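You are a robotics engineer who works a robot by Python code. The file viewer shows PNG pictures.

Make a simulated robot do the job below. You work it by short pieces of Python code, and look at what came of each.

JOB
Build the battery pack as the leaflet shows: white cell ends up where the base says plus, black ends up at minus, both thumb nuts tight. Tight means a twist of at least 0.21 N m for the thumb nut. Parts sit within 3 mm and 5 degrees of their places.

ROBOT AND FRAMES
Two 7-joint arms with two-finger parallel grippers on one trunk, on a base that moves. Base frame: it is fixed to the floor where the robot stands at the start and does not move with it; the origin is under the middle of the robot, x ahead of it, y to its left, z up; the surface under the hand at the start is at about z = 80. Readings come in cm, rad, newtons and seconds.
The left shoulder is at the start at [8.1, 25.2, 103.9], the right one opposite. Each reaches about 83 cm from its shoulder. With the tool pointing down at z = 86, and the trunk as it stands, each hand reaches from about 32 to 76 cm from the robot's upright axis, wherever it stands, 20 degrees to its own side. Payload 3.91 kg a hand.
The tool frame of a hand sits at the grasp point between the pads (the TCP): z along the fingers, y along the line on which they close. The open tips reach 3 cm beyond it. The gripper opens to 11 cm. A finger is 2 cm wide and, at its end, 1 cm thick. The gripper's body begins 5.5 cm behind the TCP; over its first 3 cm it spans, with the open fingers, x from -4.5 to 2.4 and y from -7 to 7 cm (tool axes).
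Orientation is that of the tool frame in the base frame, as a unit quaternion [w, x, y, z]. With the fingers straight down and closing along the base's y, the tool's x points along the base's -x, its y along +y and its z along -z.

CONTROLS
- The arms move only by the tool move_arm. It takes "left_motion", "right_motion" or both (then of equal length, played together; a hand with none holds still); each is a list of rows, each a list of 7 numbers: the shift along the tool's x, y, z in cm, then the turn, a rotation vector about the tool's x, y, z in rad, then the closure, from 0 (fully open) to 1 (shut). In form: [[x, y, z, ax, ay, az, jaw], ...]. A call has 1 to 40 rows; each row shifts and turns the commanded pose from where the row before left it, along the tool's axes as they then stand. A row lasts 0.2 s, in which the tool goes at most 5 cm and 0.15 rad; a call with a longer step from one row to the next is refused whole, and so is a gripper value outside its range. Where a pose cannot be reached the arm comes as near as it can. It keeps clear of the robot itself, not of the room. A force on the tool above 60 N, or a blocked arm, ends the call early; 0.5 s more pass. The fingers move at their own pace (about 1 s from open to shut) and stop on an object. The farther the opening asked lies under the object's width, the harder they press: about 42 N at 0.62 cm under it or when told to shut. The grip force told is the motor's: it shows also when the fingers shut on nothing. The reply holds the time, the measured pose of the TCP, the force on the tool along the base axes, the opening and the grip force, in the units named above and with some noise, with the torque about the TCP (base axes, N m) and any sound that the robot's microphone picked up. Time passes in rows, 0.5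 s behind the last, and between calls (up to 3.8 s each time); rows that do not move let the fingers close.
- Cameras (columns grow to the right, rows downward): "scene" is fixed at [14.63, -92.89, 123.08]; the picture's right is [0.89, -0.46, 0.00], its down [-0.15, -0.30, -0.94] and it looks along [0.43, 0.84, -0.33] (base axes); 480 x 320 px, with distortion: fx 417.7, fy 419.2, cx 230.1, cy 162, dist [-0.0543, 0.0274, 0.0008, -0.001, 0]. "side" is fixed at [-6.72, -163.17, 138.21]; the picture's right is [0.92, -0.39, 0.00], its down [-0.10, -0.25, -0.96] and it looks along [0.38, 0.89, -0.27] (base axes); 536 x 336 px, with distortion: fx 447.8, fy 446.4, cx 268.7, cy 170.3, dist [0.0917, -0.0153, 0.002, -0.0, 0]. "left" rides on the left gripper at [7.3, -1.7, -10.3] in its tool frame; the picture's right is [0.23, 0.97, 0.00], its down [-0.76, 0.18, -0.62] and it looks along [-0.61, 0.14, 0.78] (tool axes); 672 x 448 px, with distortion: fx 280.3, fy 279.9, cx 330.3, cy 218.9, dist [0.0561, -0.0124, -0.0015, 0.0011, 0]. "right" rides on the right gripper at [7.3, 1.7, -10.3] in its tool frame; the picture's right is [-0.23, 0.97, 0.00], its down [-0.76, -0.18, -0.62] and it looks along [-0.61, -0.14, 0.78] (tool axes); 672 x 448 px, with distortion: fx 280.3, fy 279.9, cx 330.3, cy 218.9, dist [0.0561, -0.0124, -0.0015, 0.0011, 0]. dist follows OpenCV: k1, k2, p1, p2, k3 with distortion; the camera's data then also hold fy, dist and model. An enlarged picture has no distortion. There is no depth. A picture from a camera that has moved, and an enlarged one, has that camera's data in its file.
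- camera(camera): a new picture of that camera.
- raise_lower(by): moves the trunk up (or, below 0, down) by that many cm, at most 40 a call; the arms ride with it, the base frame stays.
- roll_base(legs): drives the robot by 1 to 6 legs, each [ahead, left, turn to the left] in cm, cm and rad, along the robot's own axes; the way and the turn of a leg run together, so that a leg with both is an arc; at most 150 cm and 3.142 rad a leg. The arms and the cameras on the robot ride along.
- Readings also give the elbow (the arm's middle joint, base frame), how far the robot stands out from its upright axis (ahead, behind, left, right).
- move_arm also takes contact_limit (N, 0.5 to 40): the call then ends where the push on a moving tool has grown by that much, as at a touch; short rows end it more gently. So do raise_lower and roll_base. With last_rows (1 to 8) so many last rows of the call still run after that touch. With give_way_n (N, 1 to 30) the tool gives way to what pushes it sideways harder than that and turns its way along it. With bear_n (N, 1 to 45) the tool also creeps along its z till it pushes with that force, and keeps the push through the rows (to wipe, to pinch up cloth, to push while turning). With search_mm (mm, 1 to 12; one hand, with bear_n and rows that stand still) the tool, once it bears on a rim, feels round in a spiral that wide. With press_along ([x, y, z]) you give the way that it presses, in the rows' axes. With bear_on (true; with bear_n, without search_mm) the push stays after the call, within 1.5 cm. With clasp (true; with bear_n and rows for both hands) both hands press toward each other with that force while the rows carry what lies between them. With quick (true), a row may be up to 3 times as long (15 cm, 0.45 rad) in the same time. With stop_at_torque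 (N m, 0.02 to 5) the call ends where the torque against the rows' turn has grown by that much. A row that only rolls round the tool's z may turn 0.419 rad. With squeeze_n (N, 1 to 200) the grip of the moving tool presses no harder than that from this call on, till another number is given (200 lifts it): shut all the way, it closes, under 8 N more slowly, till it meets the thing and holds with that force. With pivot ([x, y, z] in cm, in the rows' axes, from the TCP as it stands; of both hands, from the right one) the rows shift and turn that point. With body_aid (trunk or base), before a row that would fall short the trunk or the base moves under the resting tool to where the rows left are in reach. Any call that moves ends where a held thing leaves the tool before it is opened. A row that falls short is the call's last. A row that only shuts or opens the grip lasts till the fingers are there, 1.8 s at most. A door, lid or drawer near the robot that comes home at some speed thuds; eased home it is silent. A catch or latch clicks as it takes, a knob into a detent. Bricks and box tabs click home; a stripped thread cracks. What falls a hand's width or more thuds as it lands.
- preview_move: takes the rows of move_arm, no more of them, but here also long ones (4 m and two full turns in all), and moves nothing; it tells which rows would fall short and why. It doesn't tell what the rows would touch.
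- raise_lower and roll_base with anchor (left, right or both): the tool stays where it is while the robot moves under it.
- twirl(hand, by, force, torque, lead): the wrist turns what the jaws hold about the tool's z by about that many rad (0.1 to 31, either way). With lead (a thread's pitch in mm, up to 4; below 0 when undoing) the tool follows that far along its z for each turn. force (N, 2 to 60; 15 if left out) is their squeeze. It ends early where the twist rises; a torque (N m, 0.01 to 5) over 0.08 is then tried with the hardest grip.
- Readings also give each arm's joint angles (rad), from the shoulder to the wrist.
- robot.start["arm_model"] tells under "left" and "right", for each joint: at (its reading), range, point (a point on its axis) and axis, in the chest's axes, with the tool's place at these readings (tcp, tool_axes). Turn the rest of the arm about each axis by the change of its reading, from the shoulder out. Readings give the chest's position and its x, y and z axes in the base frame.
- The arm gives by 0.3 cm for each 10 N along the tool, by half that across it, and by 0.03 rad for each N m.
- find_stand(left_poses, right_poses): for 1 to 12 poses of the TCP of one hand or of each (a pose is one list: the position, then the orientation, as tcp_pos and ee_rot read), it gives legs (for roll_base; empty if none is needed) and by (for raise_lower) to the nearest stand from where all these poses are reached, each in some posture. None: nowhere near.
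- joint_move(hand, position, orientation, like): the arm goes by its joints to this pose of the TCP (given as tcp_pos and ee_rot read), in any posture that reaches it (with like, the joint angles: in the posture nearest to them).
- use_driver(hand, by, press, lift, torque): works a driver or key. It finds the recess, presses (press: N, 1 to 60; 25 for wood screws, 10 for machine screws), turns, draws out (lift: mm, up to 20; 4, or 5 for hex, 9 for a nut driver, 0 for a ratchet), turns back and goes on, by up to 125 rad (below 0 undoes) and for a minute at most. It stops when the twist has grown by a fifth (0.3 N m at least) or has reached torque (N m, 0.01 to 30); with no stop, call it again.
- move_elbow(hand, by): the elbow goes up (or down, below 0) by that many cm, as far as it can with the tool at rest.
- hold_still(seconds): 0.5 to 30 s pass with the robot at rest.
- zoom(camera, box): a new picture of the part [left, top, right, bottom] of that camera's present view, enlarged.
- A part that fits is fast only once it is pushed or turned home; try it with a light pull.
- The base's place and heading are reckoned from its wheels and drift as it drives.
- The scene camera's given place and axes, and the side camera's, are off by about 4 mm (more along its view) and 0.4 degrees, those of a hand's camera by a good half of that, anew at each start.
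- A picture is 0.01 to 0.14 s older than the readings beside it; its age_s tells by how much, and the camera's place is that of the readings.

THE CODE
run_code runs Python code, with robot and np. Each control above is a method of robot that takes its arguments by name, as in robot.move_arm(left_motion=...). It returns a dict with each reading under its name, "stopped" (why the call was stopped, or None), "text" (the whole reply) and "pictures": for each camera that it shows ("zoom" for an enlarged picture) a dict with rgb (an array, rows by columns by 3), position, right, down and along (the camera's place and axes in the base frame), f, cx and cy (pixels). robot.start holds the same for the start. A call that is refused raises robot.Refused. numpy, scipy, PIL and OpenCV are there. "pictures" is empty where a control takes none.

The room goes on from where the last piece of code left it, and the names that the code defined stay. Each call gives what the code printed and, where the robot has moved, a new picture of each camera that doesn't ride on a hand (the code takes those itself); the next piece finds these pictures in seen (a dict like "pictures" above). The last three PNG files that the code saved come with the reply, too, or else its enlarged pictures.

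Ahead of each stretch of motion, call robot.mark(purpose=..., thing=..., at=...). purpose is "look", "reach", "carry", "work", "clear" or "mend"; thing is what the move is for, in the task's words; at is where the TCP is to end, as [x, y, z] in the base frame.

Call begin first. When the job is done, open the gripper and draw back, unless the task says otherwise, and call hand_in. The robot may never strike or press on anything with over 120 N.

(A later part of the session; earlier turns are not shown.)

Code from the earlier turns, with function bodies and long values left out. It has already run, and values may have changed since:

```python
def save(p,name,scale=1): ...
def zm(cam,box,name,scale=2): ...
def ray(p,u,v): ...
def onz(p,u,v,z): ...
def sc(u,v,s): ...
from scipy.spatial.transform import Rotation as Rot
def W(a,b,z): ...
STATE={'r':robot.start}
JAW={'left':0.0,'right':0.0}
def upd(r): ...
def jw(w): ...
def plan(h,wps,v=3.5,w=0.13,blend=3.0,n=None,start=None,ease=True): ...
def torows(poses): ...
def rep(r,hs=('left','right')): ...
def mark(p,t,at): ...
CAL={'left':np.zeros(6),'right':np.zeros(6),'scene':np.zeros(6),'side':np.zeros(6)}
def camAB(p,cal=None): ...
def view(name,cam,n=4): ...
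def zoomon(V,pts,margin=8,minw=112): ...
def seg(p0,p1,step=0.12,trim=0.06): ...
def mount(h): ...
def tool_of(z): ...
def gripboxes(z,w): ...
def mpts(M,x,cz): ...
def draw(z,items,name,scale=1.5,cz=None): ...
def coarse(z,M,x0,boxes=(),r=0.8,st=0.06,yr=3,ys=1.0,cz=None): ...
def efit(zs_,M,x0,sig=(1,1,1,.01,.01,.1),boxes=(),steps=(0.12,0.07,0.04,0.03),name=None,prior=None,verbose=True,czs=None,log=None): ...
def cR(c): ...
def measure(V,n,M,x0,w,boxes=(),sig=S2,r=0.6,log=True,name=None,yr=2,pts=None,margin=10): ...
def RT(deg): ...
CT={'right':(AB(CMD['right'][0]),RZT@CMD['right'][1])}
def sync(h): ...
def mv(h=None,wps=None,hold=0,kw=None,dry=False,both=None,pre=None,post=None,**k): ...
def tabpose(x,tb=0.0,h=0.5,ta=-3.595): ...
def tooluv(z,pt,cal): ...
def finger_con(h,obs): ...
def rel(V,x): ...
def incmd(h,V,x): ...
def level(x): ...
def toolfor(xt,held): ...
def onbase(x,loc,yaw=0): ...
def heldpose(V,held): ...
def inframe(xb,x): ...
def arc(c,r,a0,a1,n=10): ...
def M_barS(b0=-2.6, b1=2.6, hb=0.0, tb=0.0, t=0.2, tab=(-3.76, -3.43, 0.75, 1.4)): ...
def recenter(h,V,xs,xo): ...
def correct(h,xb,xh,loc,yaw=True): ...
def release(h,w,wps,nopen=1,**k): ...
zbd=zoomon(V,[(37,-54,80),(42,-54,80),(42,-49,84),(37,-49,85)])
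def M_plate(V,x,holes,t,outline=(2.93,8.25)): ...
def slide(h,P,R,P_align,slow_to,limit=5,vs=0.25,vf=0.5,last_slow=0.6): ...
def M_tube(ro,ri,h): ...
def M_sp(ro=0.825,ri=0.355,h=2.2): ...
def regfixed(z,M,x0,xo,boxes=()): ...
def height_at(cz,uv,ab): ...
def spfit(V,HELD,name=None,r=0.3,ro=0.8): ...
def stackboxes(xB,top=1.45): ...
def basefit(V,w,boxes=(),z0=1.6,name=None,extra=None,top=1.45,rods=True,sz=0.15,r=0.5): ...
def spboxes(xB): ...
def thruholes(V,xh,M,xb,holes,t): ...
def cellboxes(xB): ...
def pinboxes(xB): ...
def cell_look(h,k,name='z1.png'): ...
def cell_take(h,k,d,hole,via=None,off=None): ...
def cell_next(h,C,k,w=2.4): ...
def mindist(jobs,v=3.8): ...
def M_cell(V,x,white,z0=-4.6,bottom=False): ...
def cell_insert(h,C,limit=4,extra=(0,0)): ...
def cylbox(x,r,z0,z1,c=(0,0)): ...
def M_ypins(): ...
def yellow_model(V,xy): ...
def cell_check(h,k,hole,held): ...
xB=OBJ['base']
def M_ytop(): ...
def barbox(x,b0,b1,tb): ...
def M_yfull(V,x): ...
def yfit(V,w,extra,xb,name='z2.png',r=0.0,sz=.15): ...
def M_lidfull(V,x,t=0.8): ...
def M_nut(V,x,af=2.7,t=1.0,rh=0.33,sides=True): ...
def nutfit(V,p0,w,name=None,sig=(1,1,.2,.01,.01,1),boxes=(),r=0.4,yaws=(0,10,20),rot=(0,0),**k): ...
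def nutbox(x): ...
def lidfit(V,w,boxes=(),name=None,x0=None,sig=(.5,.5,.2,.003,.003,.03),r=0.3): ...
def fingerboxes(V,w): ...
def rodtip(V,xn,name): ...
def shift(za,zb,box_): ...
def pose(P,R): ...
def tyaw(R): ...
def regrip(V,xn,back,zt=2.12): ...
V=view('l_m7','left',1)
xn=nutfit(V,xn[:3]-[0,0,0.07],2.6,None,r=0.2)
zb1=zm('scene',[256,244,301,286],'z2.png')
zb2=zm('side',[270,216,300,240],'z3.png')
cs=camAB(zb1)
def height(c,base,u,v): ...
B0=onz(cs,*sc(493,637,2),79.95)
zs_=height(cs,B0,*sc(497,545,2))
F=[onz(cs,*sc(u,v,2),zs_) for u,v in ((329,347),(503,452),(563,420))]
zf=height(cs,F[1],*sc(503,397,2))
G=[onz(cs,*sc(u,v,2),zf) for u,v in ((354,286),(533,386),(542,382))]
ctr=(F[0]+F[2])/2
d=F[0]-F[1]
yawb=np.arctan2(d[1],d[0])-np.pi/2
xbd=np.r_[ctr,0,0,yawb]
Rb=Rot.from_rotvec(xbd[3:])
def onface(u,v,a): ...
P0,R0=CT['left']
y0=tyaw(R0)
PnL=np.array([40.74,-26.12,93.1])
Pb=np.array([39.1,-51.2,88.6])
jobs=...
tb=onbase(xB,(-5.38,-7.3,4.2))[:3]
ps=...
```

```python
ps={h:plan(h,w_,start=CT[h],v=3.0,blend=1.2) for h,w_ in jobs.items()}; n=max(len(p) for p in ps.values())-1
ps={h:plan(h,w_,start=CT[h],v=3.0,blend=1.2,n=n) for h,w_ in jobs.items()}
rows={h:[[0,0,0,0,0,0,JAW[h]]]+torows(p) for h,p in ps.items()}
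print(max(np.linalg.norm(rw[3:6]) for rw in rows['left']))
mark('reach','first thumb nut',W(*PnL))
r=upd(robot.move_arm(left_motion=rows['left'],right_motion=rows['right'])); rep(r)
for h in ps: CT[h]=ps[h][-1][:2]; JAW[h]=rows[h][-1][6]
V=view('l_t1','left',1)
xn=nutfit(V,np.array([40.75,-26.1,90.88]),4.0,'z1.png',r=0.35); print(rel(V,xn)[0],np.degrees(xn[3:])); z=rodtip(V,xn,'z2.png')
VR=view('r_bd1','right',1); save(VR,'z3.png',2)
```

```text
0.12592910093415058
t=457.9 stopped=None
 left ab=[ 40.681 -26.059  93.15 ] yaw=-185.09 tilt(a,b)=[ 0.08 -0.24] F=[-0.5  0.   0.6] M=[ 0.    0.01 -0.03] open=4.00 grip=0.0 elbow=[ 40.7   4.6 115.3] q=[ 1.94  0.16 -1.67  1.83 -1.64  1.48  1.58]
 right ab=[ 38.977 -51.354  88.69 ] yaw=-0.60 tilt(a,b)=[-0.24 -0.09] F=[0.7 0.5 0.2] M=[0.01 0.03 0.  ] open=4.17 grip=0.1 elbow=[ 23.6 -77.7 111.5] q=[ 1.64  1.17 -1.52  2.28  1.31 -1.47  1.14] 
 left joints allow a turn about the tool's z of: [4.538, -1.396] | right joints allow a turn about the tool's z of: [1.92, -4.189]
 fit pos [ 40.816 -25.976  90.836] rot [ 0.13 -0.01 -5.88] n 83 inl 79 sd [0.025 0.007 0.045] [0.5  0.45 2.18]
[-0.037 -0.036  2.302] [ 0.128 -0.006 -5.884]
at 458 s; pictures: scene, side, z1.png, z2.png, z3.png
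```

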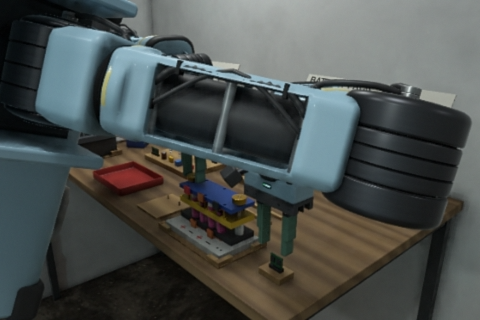

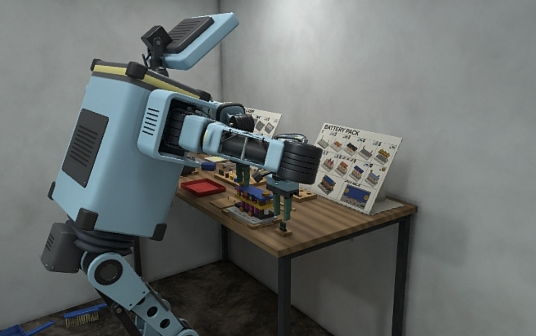

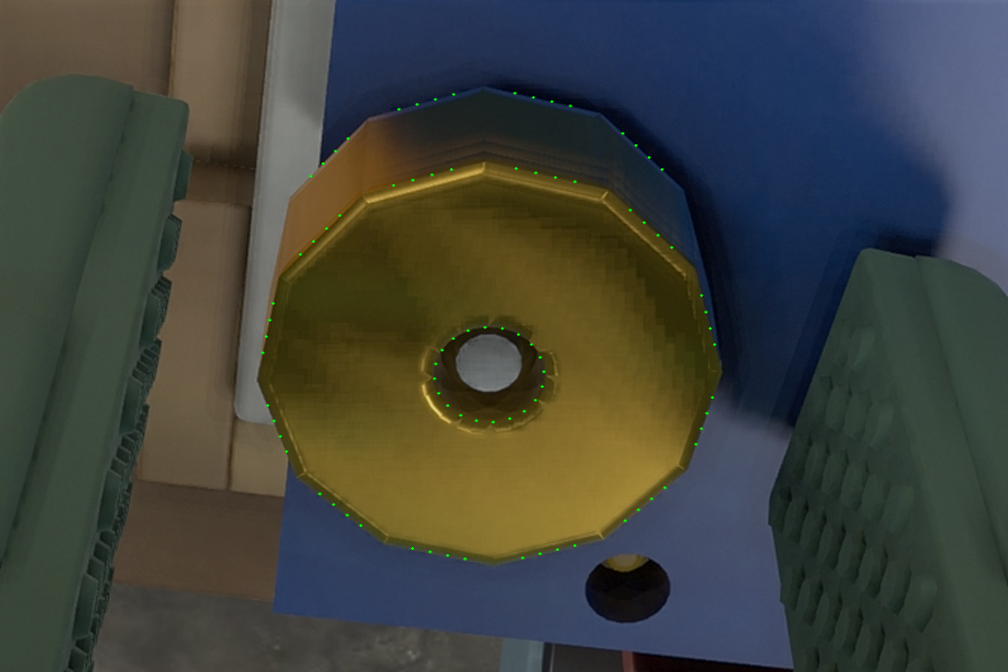

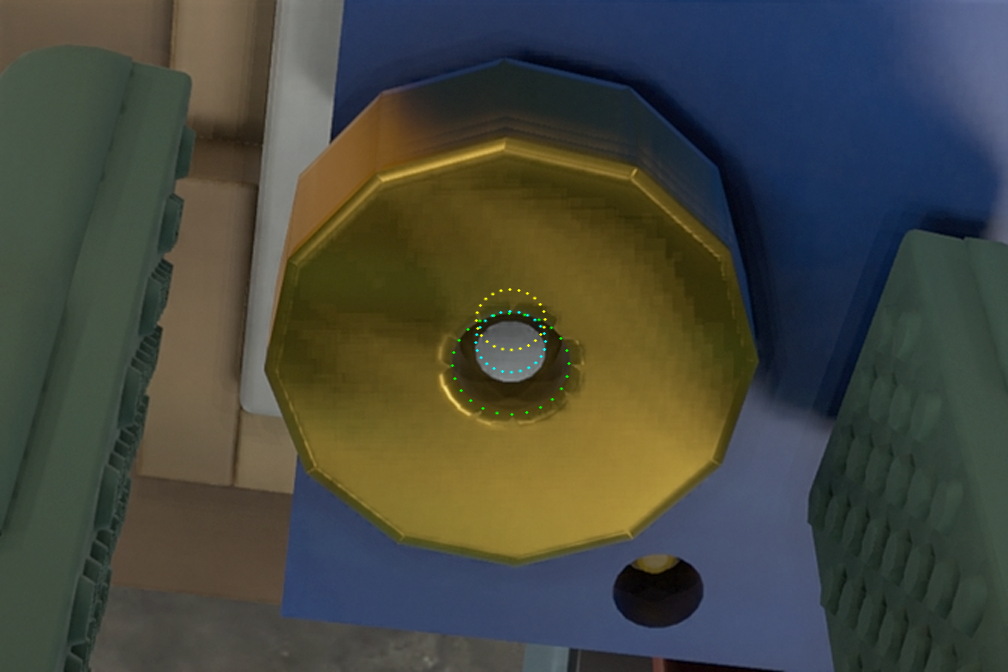

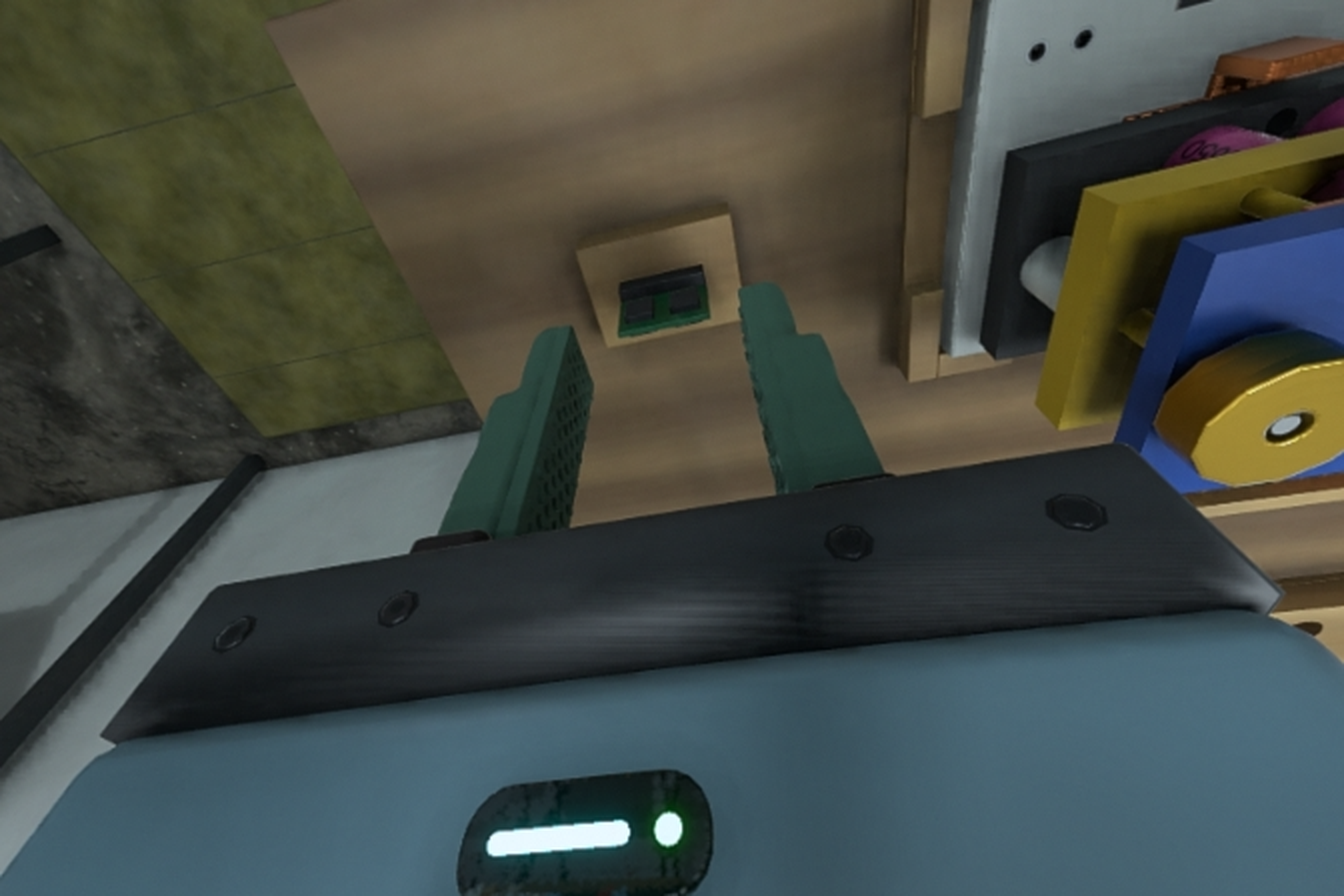

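```python
xc=incmd('left',V,xn); Pn=xc[:3]+[0,0,2.1]; y0=tyaw(CT['left'][1])
ref2=zm('scene',[170,170,270,240],'z3.png')
mark('work','first thumb nut',W(*Pn))
r=mv('left',[(Pn,RT(y0-0.8),None)],v=1.0,post=1.0); y_a=r['left_joint angles'][6]
r=upd(robot.move_arm(left_motion=[[0,0,0.002,0,0,0.13,1.0]]*20,stop_at_torque=0.36)); rep(r,('left',)); print('turned',y_a-r['left_joint angles'][6])
```

```text
t=458.6 stopped=None
 left ab=[ 40.561 -26.042  92.9  ] yaw=-185.89 tilt(a,b)=[ 0.08 -0.24] F=[-0.8  0.1  0.5] M=[0.02 0.01 0.06] open=2.69 grip=42.1 elbow=[ 40.8   4.8 114.9] q=[ 1.94  0.16 -1.67  1.84 -1.64  1.47  1.57] 
 left joints allow a turn about the tool's z of: [4.538, -1.396]
t=460.9 stopped=stopped in row 7 (left hand): the torque grew by the amount asked; the commanded pose is now the measured one
 left ab=[ 40.676 -26.079  92.89 ] yaw=130.06 tilt(a,b)=[0. 0.] F=[-0.1  0.6  0.4] M=[ 0.02  0.13 -0.25] open=2.49 grip=42.2 elbow=[ 40.8   4.4 115.4] q=[ 1.94  0.16 -1.68  1.83 -1.64  1.47  0.8 ] 
 left joints allow a turn about the tool's z of: [3.665, -2.094] | stopped in row 7 (left hand): the torque grew by the amount asked; the commanded pose is now the measured one
turned 0.7719999999999999
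at 461 s; pictures: scene, side, z3.png
```

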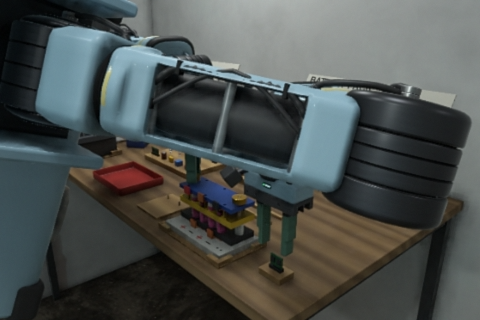

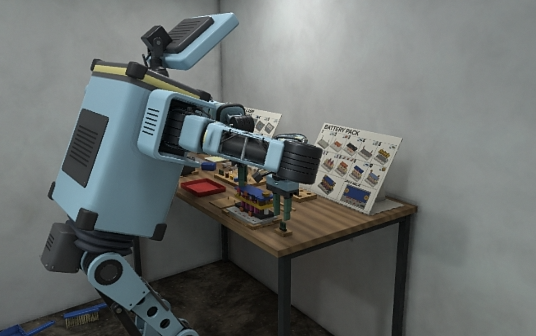

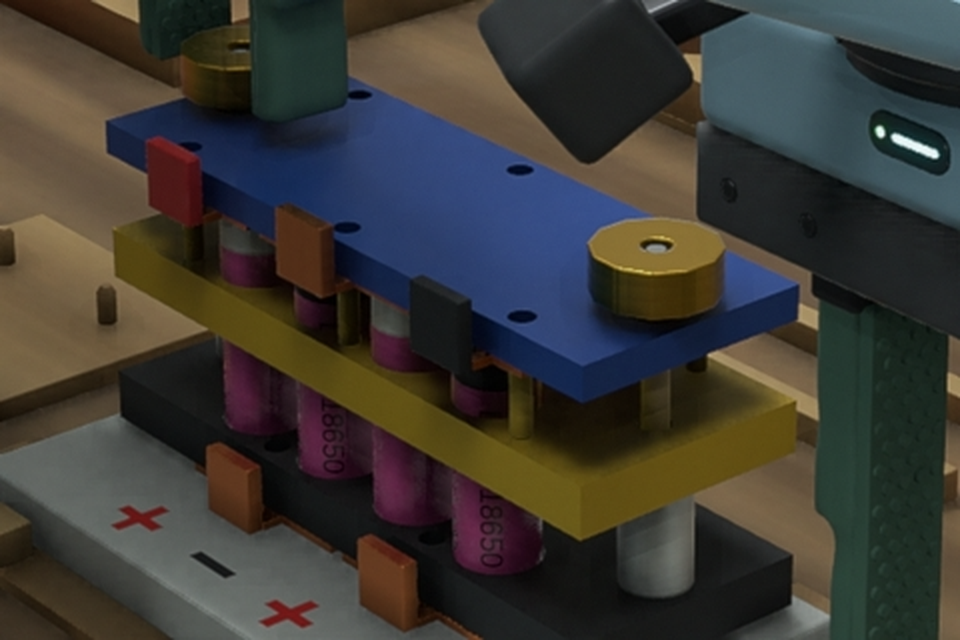

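```python
sync('left')
V=view('l_t2','left',1)
xn2=nutfit(V,xn[:3],2.6,'z1.png',r=0.25); print(rel(V,xn2)[0],np.degrees(xn2[3:]),(tyaw(tool_of(V)[1])-90)%30); z=rodtip(V,xn2,'z2.png')
z1=zm('scene',[170,170,270,240],'z3.png')
for nm,bx_ in (('lid corner R',(760,275,810,325)),('lid corner L',(95,110,135,170)),('black tab',(400,270,475,340)),('red tab',(140,130,210,230)),('yellow corner',(550,470,620,545)),('yellow left',(100,220,140,290)),('plus',(105,495,175,540))):
    print(nm,shift(ref2,z1,bx_))
```

```text
fit pos [ 40.731 -26.001  90.782] rot [0.   0.04 2.57] n 70 inl 68 sd [0.026 0.019 0.057] [0.48 0.48 2.61]
[0.022 0.004 2.057] [0.004 0.036 2.571] 10.13161444381467
lid corner R [0.19 0.13]
lid corner L [ 0.83 -0.12]
black tab [ 0.03 -0.12]
red tab [ 0.66 -0.01]
yellow corner [ 0.27 -0.07]
yellow left [ 0.1  -0.02]
plus [ 0.09 -0.05]
at 461 s; pictures: z1.png, z2.png, z3.png
```

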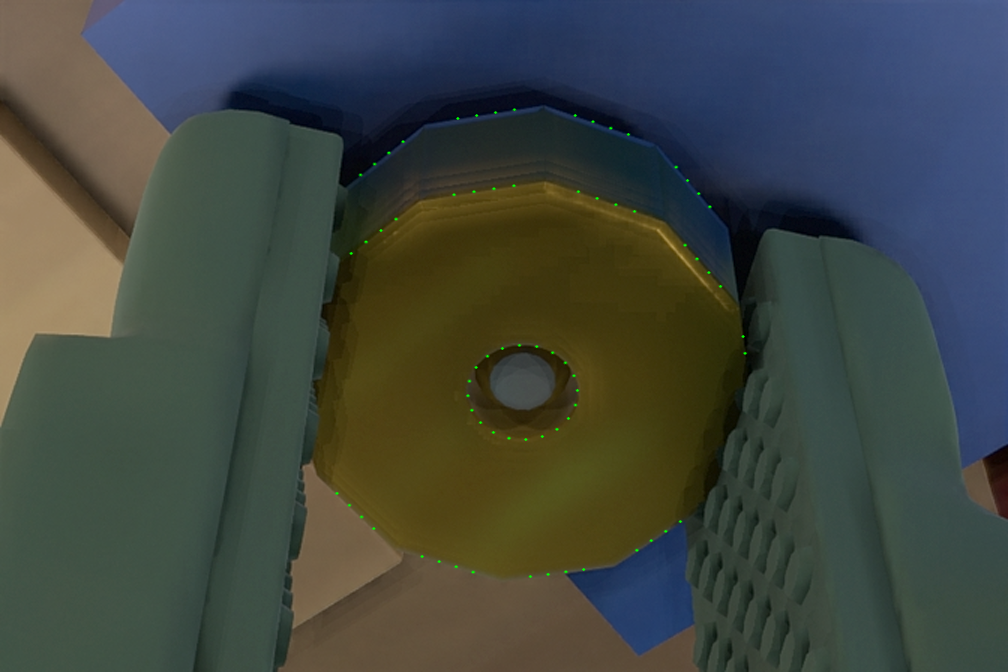

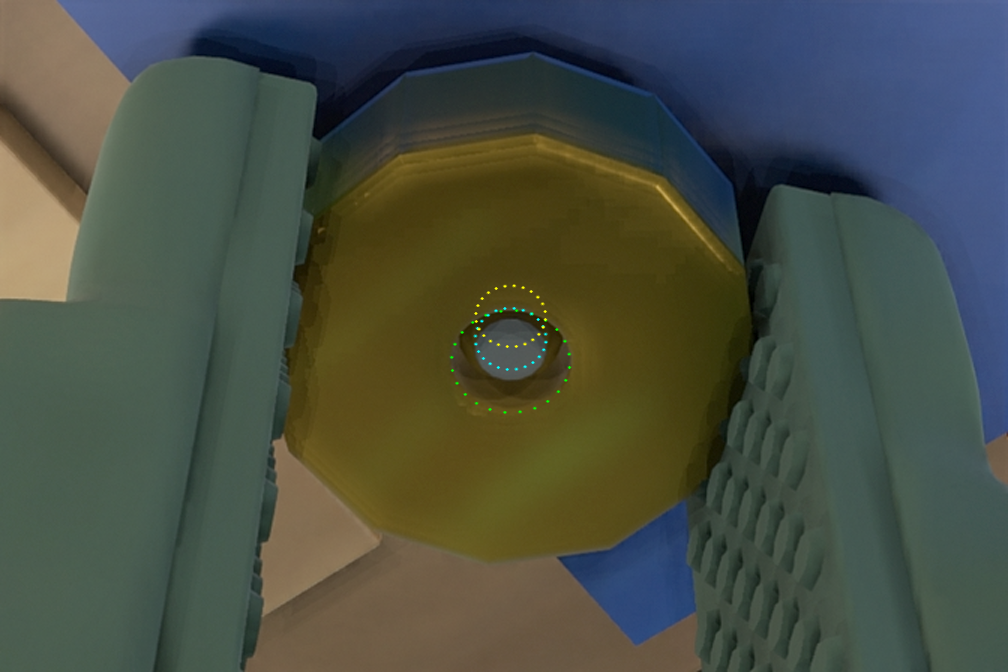

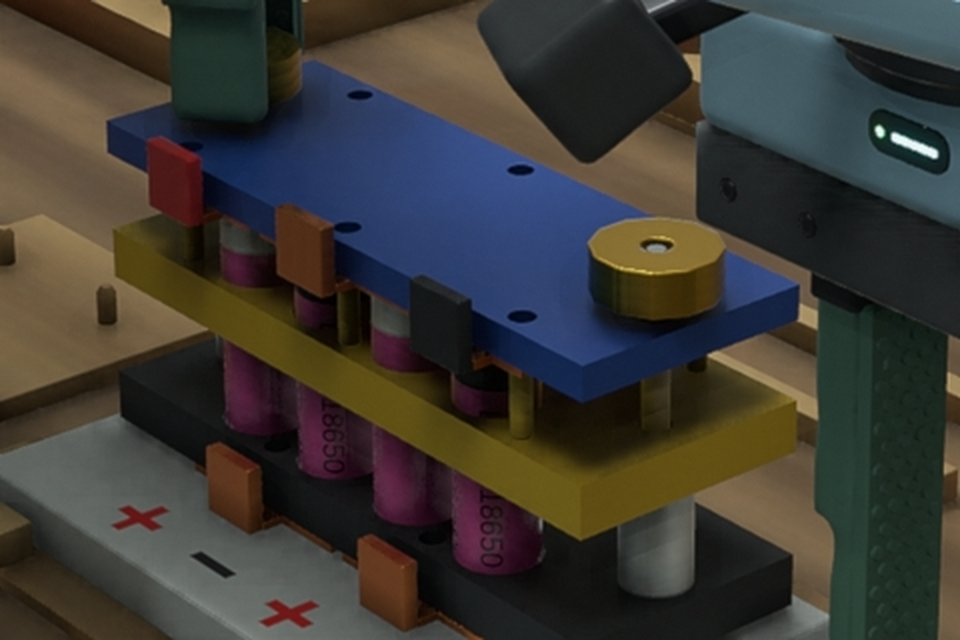

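```python
y_a=STATE['r']['left_joint angles'][6]
mark('work','first thumb nut',W(*CT['left'][0]))
r=upd(robot.move_arm(left_motion=[[0,0,0,0,0,0.05,1.0]]*5+[[0,0,0,0,0,0,1.0]]*2,stop_at_torque=0.8)); rep(r,('left',)); print('turned',y_a-r['left_joint angles'][6])
sync('left')
V=view('l_t3','left',1)
xn3=nutfit(V,xn[:3],2.6,'z1.png',r=0.25); print(rel(V,xn3)[0],np.degrees(xn3[3:]),(tyaw(tool_of(V)[1])-90)%30)
```

```text
t=463.2 stopped=None
 left ab=[ 40.686 -26.081  92.89 ] yaw=117.46 tilt(a,b)=[-0.09  0.07] F=[-0.9 -0.8 -0.2] M=[ 0.01 -0.04  0.36] open=2.49 grip=41.3 elbow=[ 40.8   4.4 115.4] q=[ 1.94  0.16 -1.68  1.83 -1.64  1.47  0.58] 
 left joints allow a turn about the tool's z of: [3.491, -2.443]
turned 0.2230000000000001
 fit pos [ 40.735 -26.111  90.764] rot [ 0.06  0.01 -8.69] n 70 inl 68 sd [0.02  0.022 0.053] [0.47 0.48 2.57]
[0.026 0.004 2.049] [ 0.06   0.008 -8.685] 27.35188652403697
at 463 s; pictures: scene, side, z1.png
```

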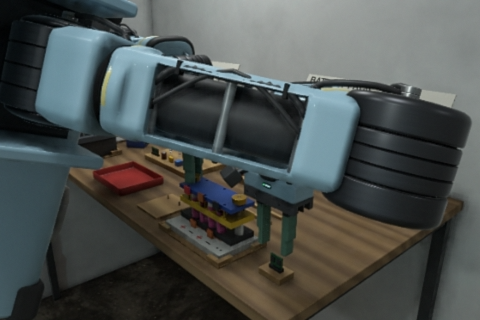

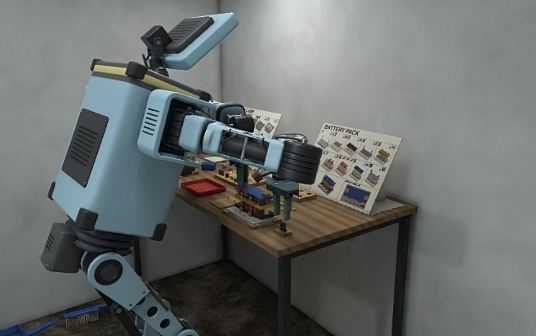

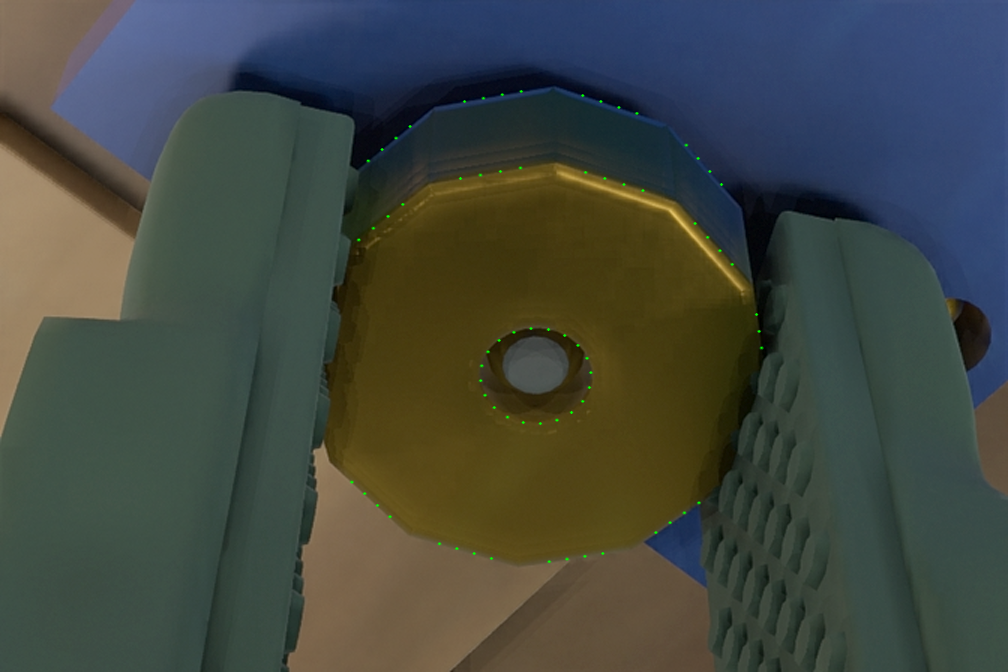

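```python
VR=view('r_bd2','right',1)
def M_board(hl=1.4,hw=0.5,hf=0.7,H=2.82,t=0.08):
    L=[seg((-t,-hl,H),(-t,hl,H),0.06),seg((t,-hl,H),(t,hl,H),0.06),seg((-hw,-hl,0),(-hw,hl,0),0.06),seg((-hw,-hl,hf),(-hw,hl,hf),0.12),seg((-t,-hl,hf),(-t,-1.15,hf),0.06),seg((-t,1.15,hf),(-t,hl,hf),0.06)]
    for s_ in (-1,1):
        L+=[seg((-t,s_*hl,hf+0.3),(-t,s_*hl,H),0.08),seg((-hw,s_*hl,0),(-hw,s_*hl,hf),0.08),seg((-hw,s_*hl,hf),(-t,s_*hl,hf),0.08)]
        L+=[seg((-t,s_*0.3,2.32),(-t,s_*1.1,2.32),0.08),seg((-t,s_*0.28,1.4),(-t,s_*0.28,2.3),0.1),seg((-t,s_*1.12,1.4),(-t,s_*1.12,2.3),0.1)]
    return np.vstack(L)
x0=xbd.copy(); x0[1]-=0.05
z=zoomon(VR,mpts(M_board(),x0,camAB(VR))[0],margin=8,minw=100)
zb=dict(z); zb['rgb']=(255*(np.asarray(z['rgb'])/255.)**0.6).astype(np.uint8); save(zb,'z2.png',1.5)
x=coarse(z,M_board(),x0,gripboxes(VR,4.2),r=0.4,st=0.03,yr=3)
xb1=efit(z,M_board(),x,(1,1,.1,.01,.01,.1),gripboxes(VR,4.2),prior=x0); draw(zb,[(M_board(),xb1,[])],'z1.png')
print(incmd('right',VR,xb1),CT['right'][0])
```

```text
fit pos [ 39.532 -51.179  81.074] rot [ 0.17 -0.37 -0.61] n 258 inl 245 sd [0.02  0.012 0.051] [0.32 0.18 0.28]
[ 39.653 -51.218  80.967   0.004  -0.011  -0.006] [ 39.1 -51.2  88.6]
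at 463 s; pictures: z2.png, z1.png
```

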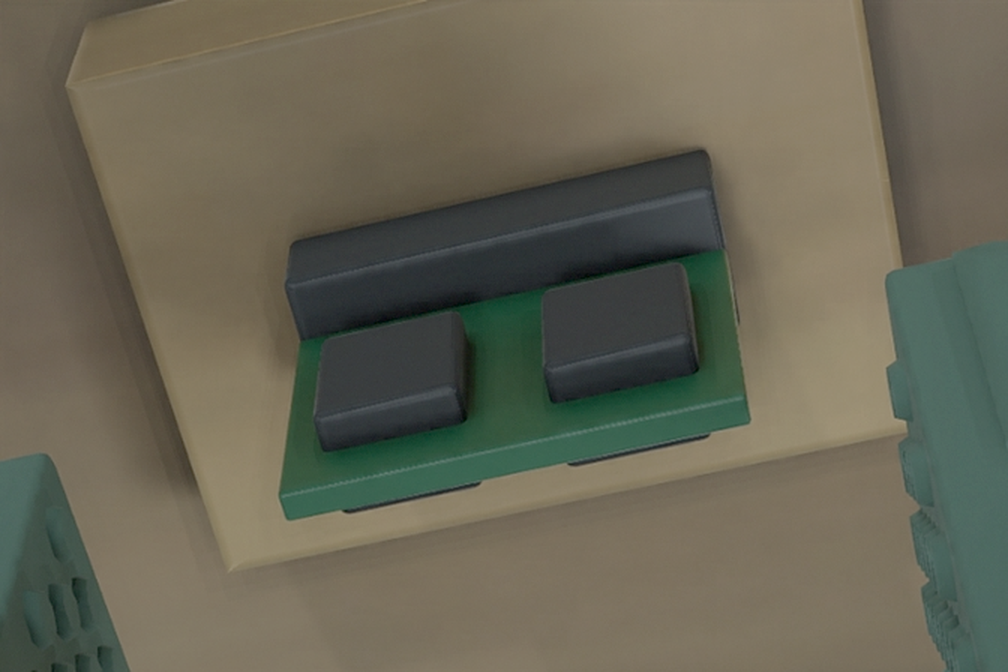

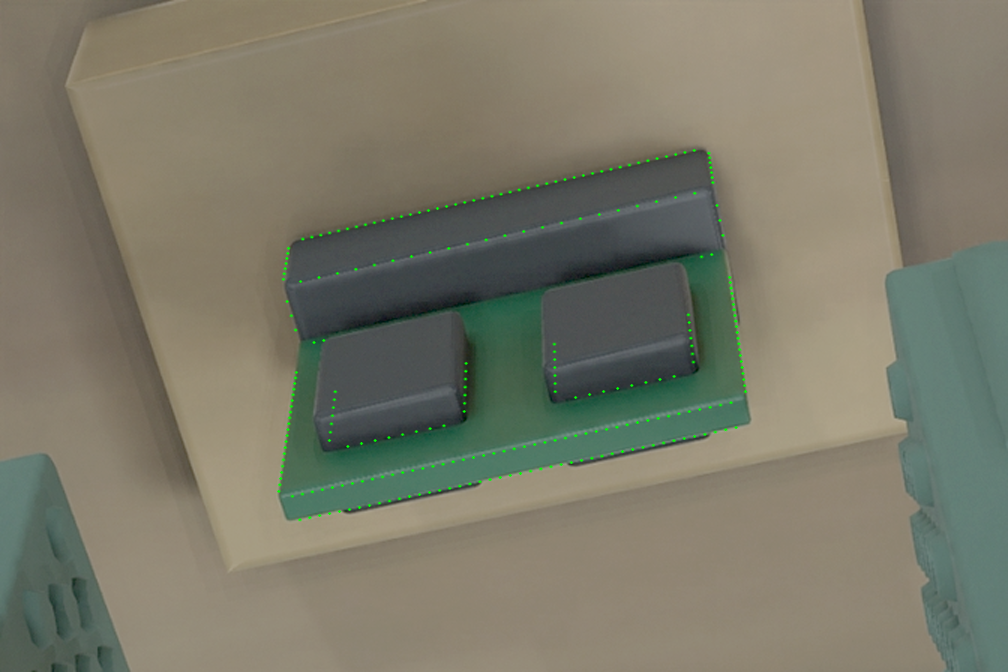

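```python
xc=level(incmd('right',VR,xb1)); Rb=Rot.from_rotvec(xc[3:]).as_matrix()
Pg=xc[:3]+Rb@np.array([-0.35,0,4.2]); Rg=Rb@RT(0); print(Pg-CT['right'][0])
P0=CT['left'][0].copy(); JAW['left']=jw(4.0)
psL=plan('left',[(P0+[0,0,4.5],None,None),((42,-7,103),RT(100),None)],start=CT['left'],v=3.6); n=len(psL)-1
psR=plan('right',[(Pg+[0,0,1.8],Rg,jw(3.8)),(Pg,None,None)],start=CT['right'],n=5)
rowsL=[[0,0,0,0,0,0,JAW['left']]]+torows(psL)
rowsR=[[0,0,0,0,0,0,JAW['right']]]+torows(psR); rowsR+=[[0,0,0,0,0,0,rowsR[-1][6]]]; rowsR+=[[0,0,0,0,0,0,1.0]]*(len(rowsL)-len(rowsR))
print(len(rowsL),len(rowsR),rowsR[-1],robot.preview_move(left_motion=rowsL,right_motion=rowsR)['text'])
mark('reach','board',W(*Pg))
r=upd(robot.move_arm(left_motion=rowsL,right_motion=rowsR)); rep(r)
CT['left']=psL[-1][:2]; CT['right']=psR[-1][:2]; JAW['right']=1.0
V=view('r_bd3','right',1)
def boardfit(V,x0,name=None,w=2.8,sig=(1,1,.15,.03,.03,.1),r=0.25,boxes=()):
    z=zoomon(V,mpts(M_board(),x0,camAB(V))[0],margin=10,minw=100); bx=gripboxes(V,w+0.3)+list(boxes)
    x=coarse(z,M_board(),x0,bx,r=r,st=0.03,yr=3) if r else x0
    x=efit(z,M_board(),x,sig,bx,prior=x0)
    if name:
        zb=dict(z); zb['rgb']=(255*(np.asarray(z['rgb'])/255.)**0.7).astype(np.uint8); draw(zb,[(M_board(),x,bx)],name)
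    return x
xb2=boardfit(V,xb1,'z1.png'); heldB=rel(V,xb2); print(heldB[0],np.degrees(Rot.from_matrix(RT(0)@heldB[1]).as_rotvec()))
z=zm('scene',[250,232,310,290],'z2.png')
```

```text
[ 0.203 -0.016 -3.433]
10 10 [0, 0, 0, 0, 0, 0, 1.0] every row is in reach
t=465.9 stopped=None
 left ab=[ 42.074  -7.178 103.1  ] yaw=99.17 tilt(a,b)=[-0.07  0.25] F=[0.4 0.5 0.6] M=[-0.03 -0.03  0.  ] open=4.01 grip=0.1 elbow=[ 34.   22.2 119.8] q=[ 2.1   0.74 -1.53  2.13 -1.43  1.63 -0.02]
 right ab=[ 39.247 -51.427  85.28 ] yaw=-0.60 tilt(a,b)=[-0.23  0.03] F=[-0.1  0.6  2.5] M=[ 0.   -0.03  0.01] open=2.67 grip=42.3 elbow=[ 23.9 -77.3 110.4] q=[ 1.58  1.15 -1.54  2.23  1.23 -1.41  1.13] 
 left joints allow a turn about the tool's z of: [2.967, -2.967] | right joints allow a turn about the tool's z of: [1.92, -4.189]
 fit pos [ 39.577 -51.242  80.966] rot [ 0.77 -0.35  0.03] n 257 inl 244 sd [0.025 0.015 0.055] [0.4  0.24 0.34]
[-0.332  0.006  4.375] [ 0.822 -0.505  0.574]
at 466 s; pictures: scene, side, z1.png, z2.png
```

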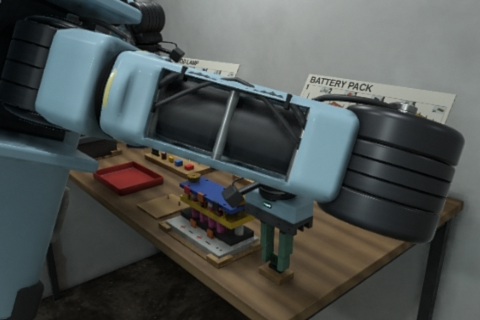

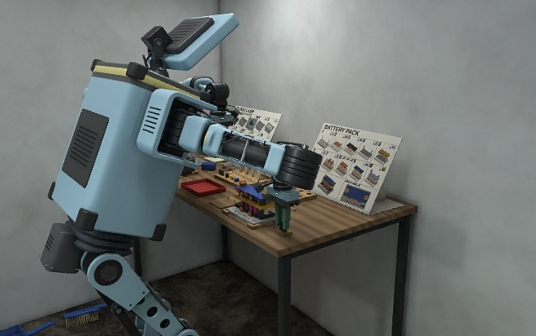

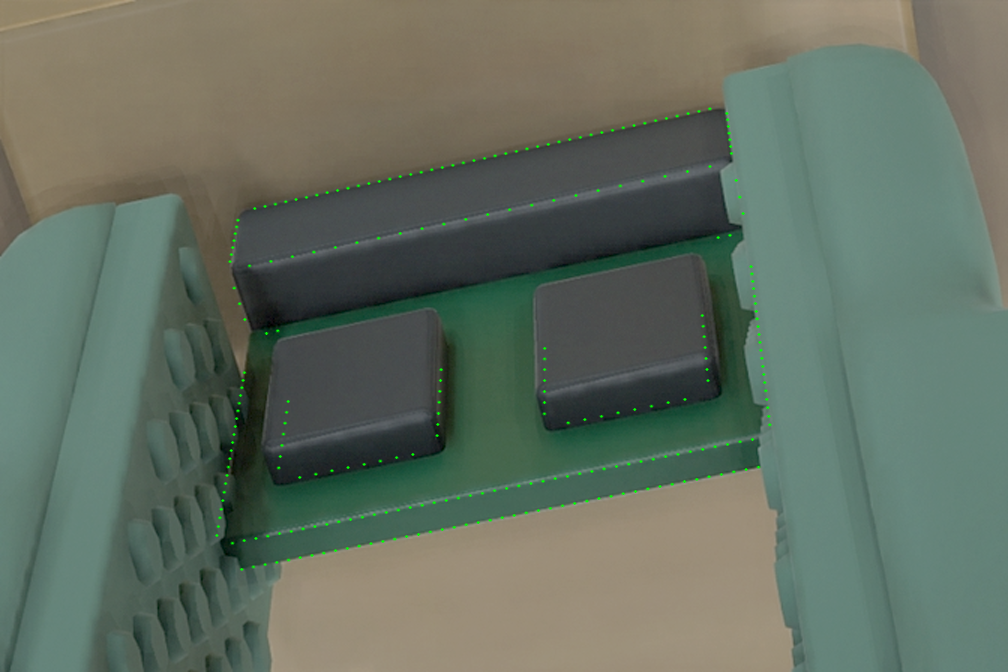

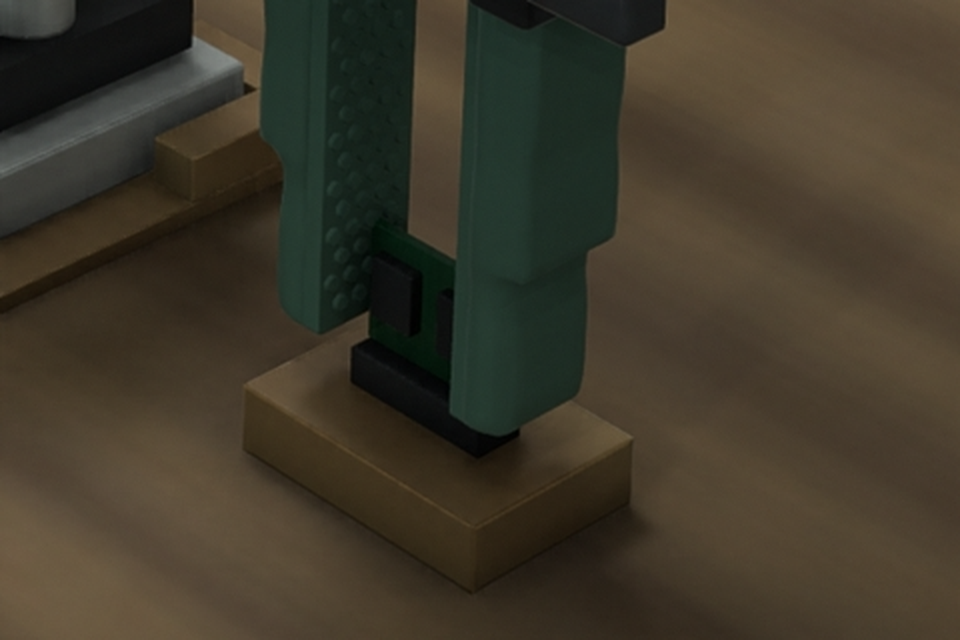

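```python
P0=CT['right'][0].copy()
mark('carry','board',W(*(P0+[0,0,2.4])))
r=mv('right',[(P0+[0,0,2.4],None,None)],v=0.5,kw=dict(contact_limit=10))
z=zm('scene',[256,232,301,280],'z2.png'); z['cam']='scene'; zpin=z
z2=zm('side',[270,210,300,238],'z3.png')
V=view('r_bd4','right',1)
xb2=boardfit(V,heldpose(V,heldB),'z1.png',r=0.15); heldB=rel(V,xb2); print(heldB[0],np.degrees(Rot.from_matrix(RT(0)@heldB[1]).as_rotvec()))
```

```text
t=467.8 stopped=None
 right ab=[ 39.151 -51.22   87.69 ] yaw=-0.60 tilt(a,b)=[-0.23  0.03] F=[-0.2 -0.4 -0.1] M=[-0.03 -0.01 -0.01] open=2.67 grip=42.2 elbow=[ 23.4 -77.5 111. ] q=[ 1.62  1.16 -1.51  2.26  1.29 -1.46  1.13] 
 right joints allow a turn about the tool's z of: [1.92, -4.189]
 fit pos [ 39.609 -51.146  83.27 ] rot [ 1.05 -0.14 -0.05] n 259 inl 242 sd [0.026 0.015 0.056] [0.43 0.25 0.36]
[-0.352  0.005  4.415] [ 1.011 -0.389  0.637]
at 468 s; pictures: scene, side, z2.png, z3.png, z1.png
```

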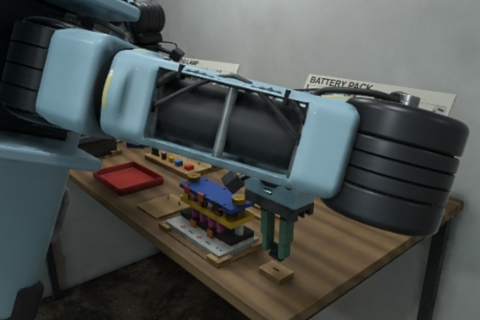

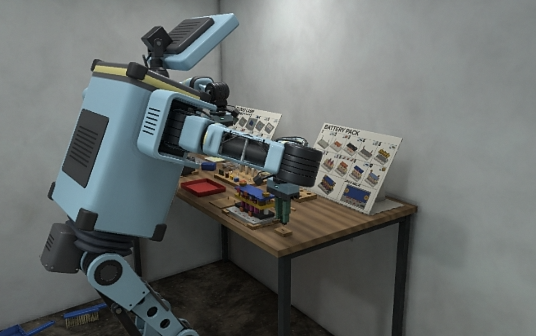

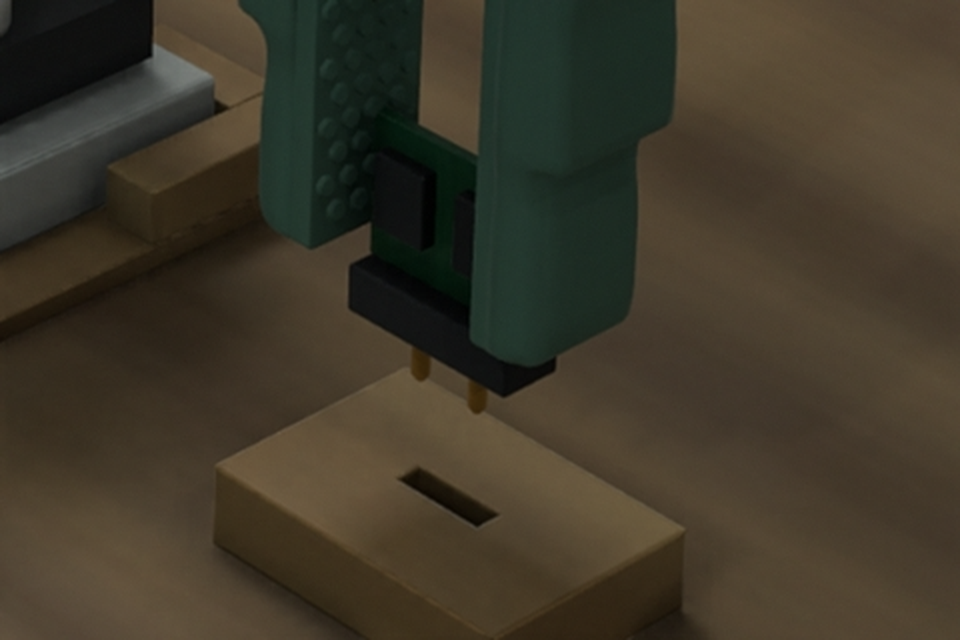

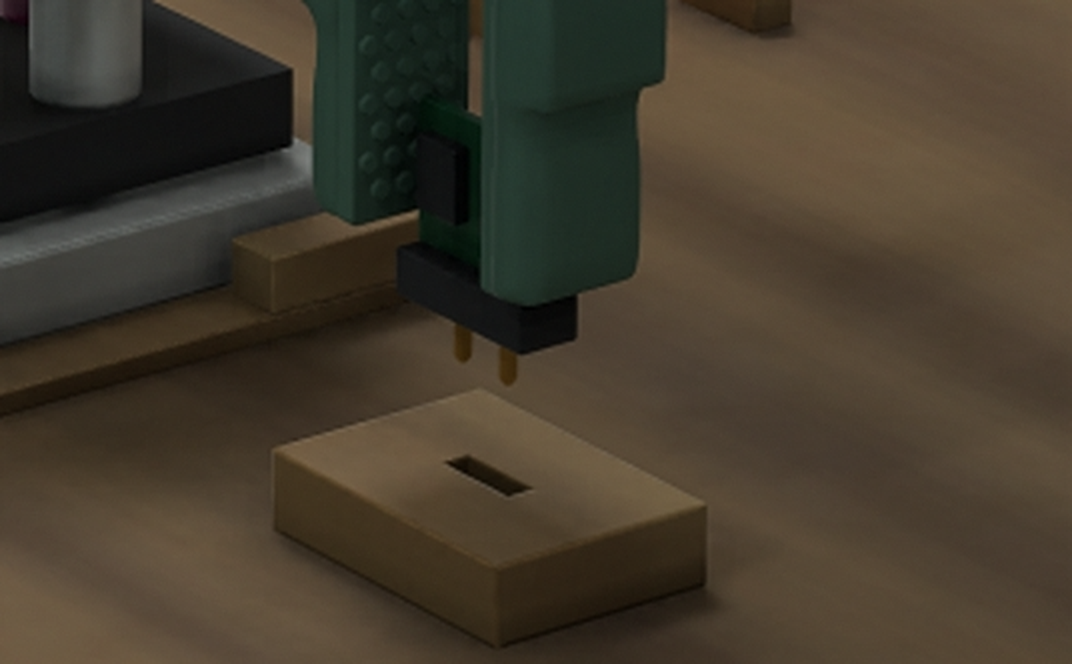

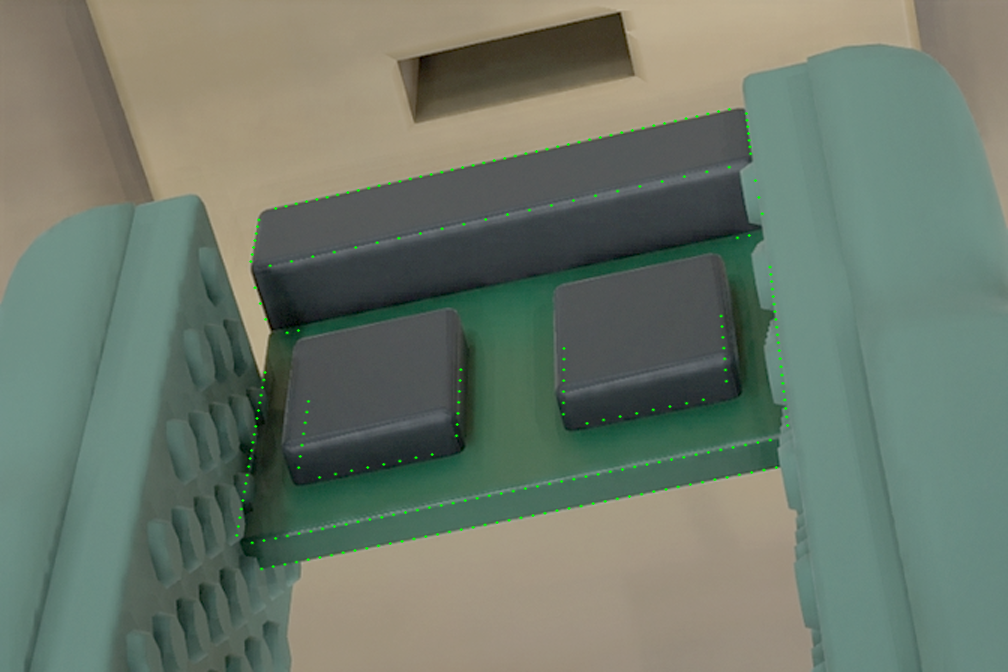

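```python
heldB=(np.array([-0.28,0.005,4.25]),RT(0).T@Rot.from_euler('z',np.radians(0.4)).as_matrix())
Ph,Rh=toolfor(onbase(xB,(-4.98,-7.3,1.75)),heldB); Ph=Ph+[0.12,0.05,-0.05]; print(Ph)
wps=[((35.6,-48.0,88.8),Rh,None),(Ph+[0,-2.0,0.6],None,None),(Ph,None,None)]
mv('right',wps,v=2.6,blend=2,dry=True)
mark('carry','board',W(*Ph))
r=mv('right',wps,v=2.6,blend=2,hold=1)
V=view('r_bd5','right',1); save(V,'z1.png',2)
zs=zm('scene',[203,225,243,262],'z2.png'); zs['cam']='scene'
zd=zm('side',[236,198,264,226],'z3.png'); zd['cam']='side'
```

```text
[ 35.455 -40.424  87.747]
7 every row is in reach
t=469.7 stopped=None
 right ab=[ 35.376 -40.547  87.79 ] yaw=-1.18 tilt(a,b)=[-0.24 -0.09] F=[-0.1 -0.1 -0.4] M=[ 0.   -0.04  0.01] open=2.67 grip=42.3 elbow=[ 30.8 -71.3 107.7] q=[ 1.6   0.84 -1.53  2.36  1.22 -1.57  1.54] 
 right joints allow a turn about the tool's z of: [1.571, -4.712]
at 470 s; pictures: scene, side, z1.png, z2.png, z3.png
```

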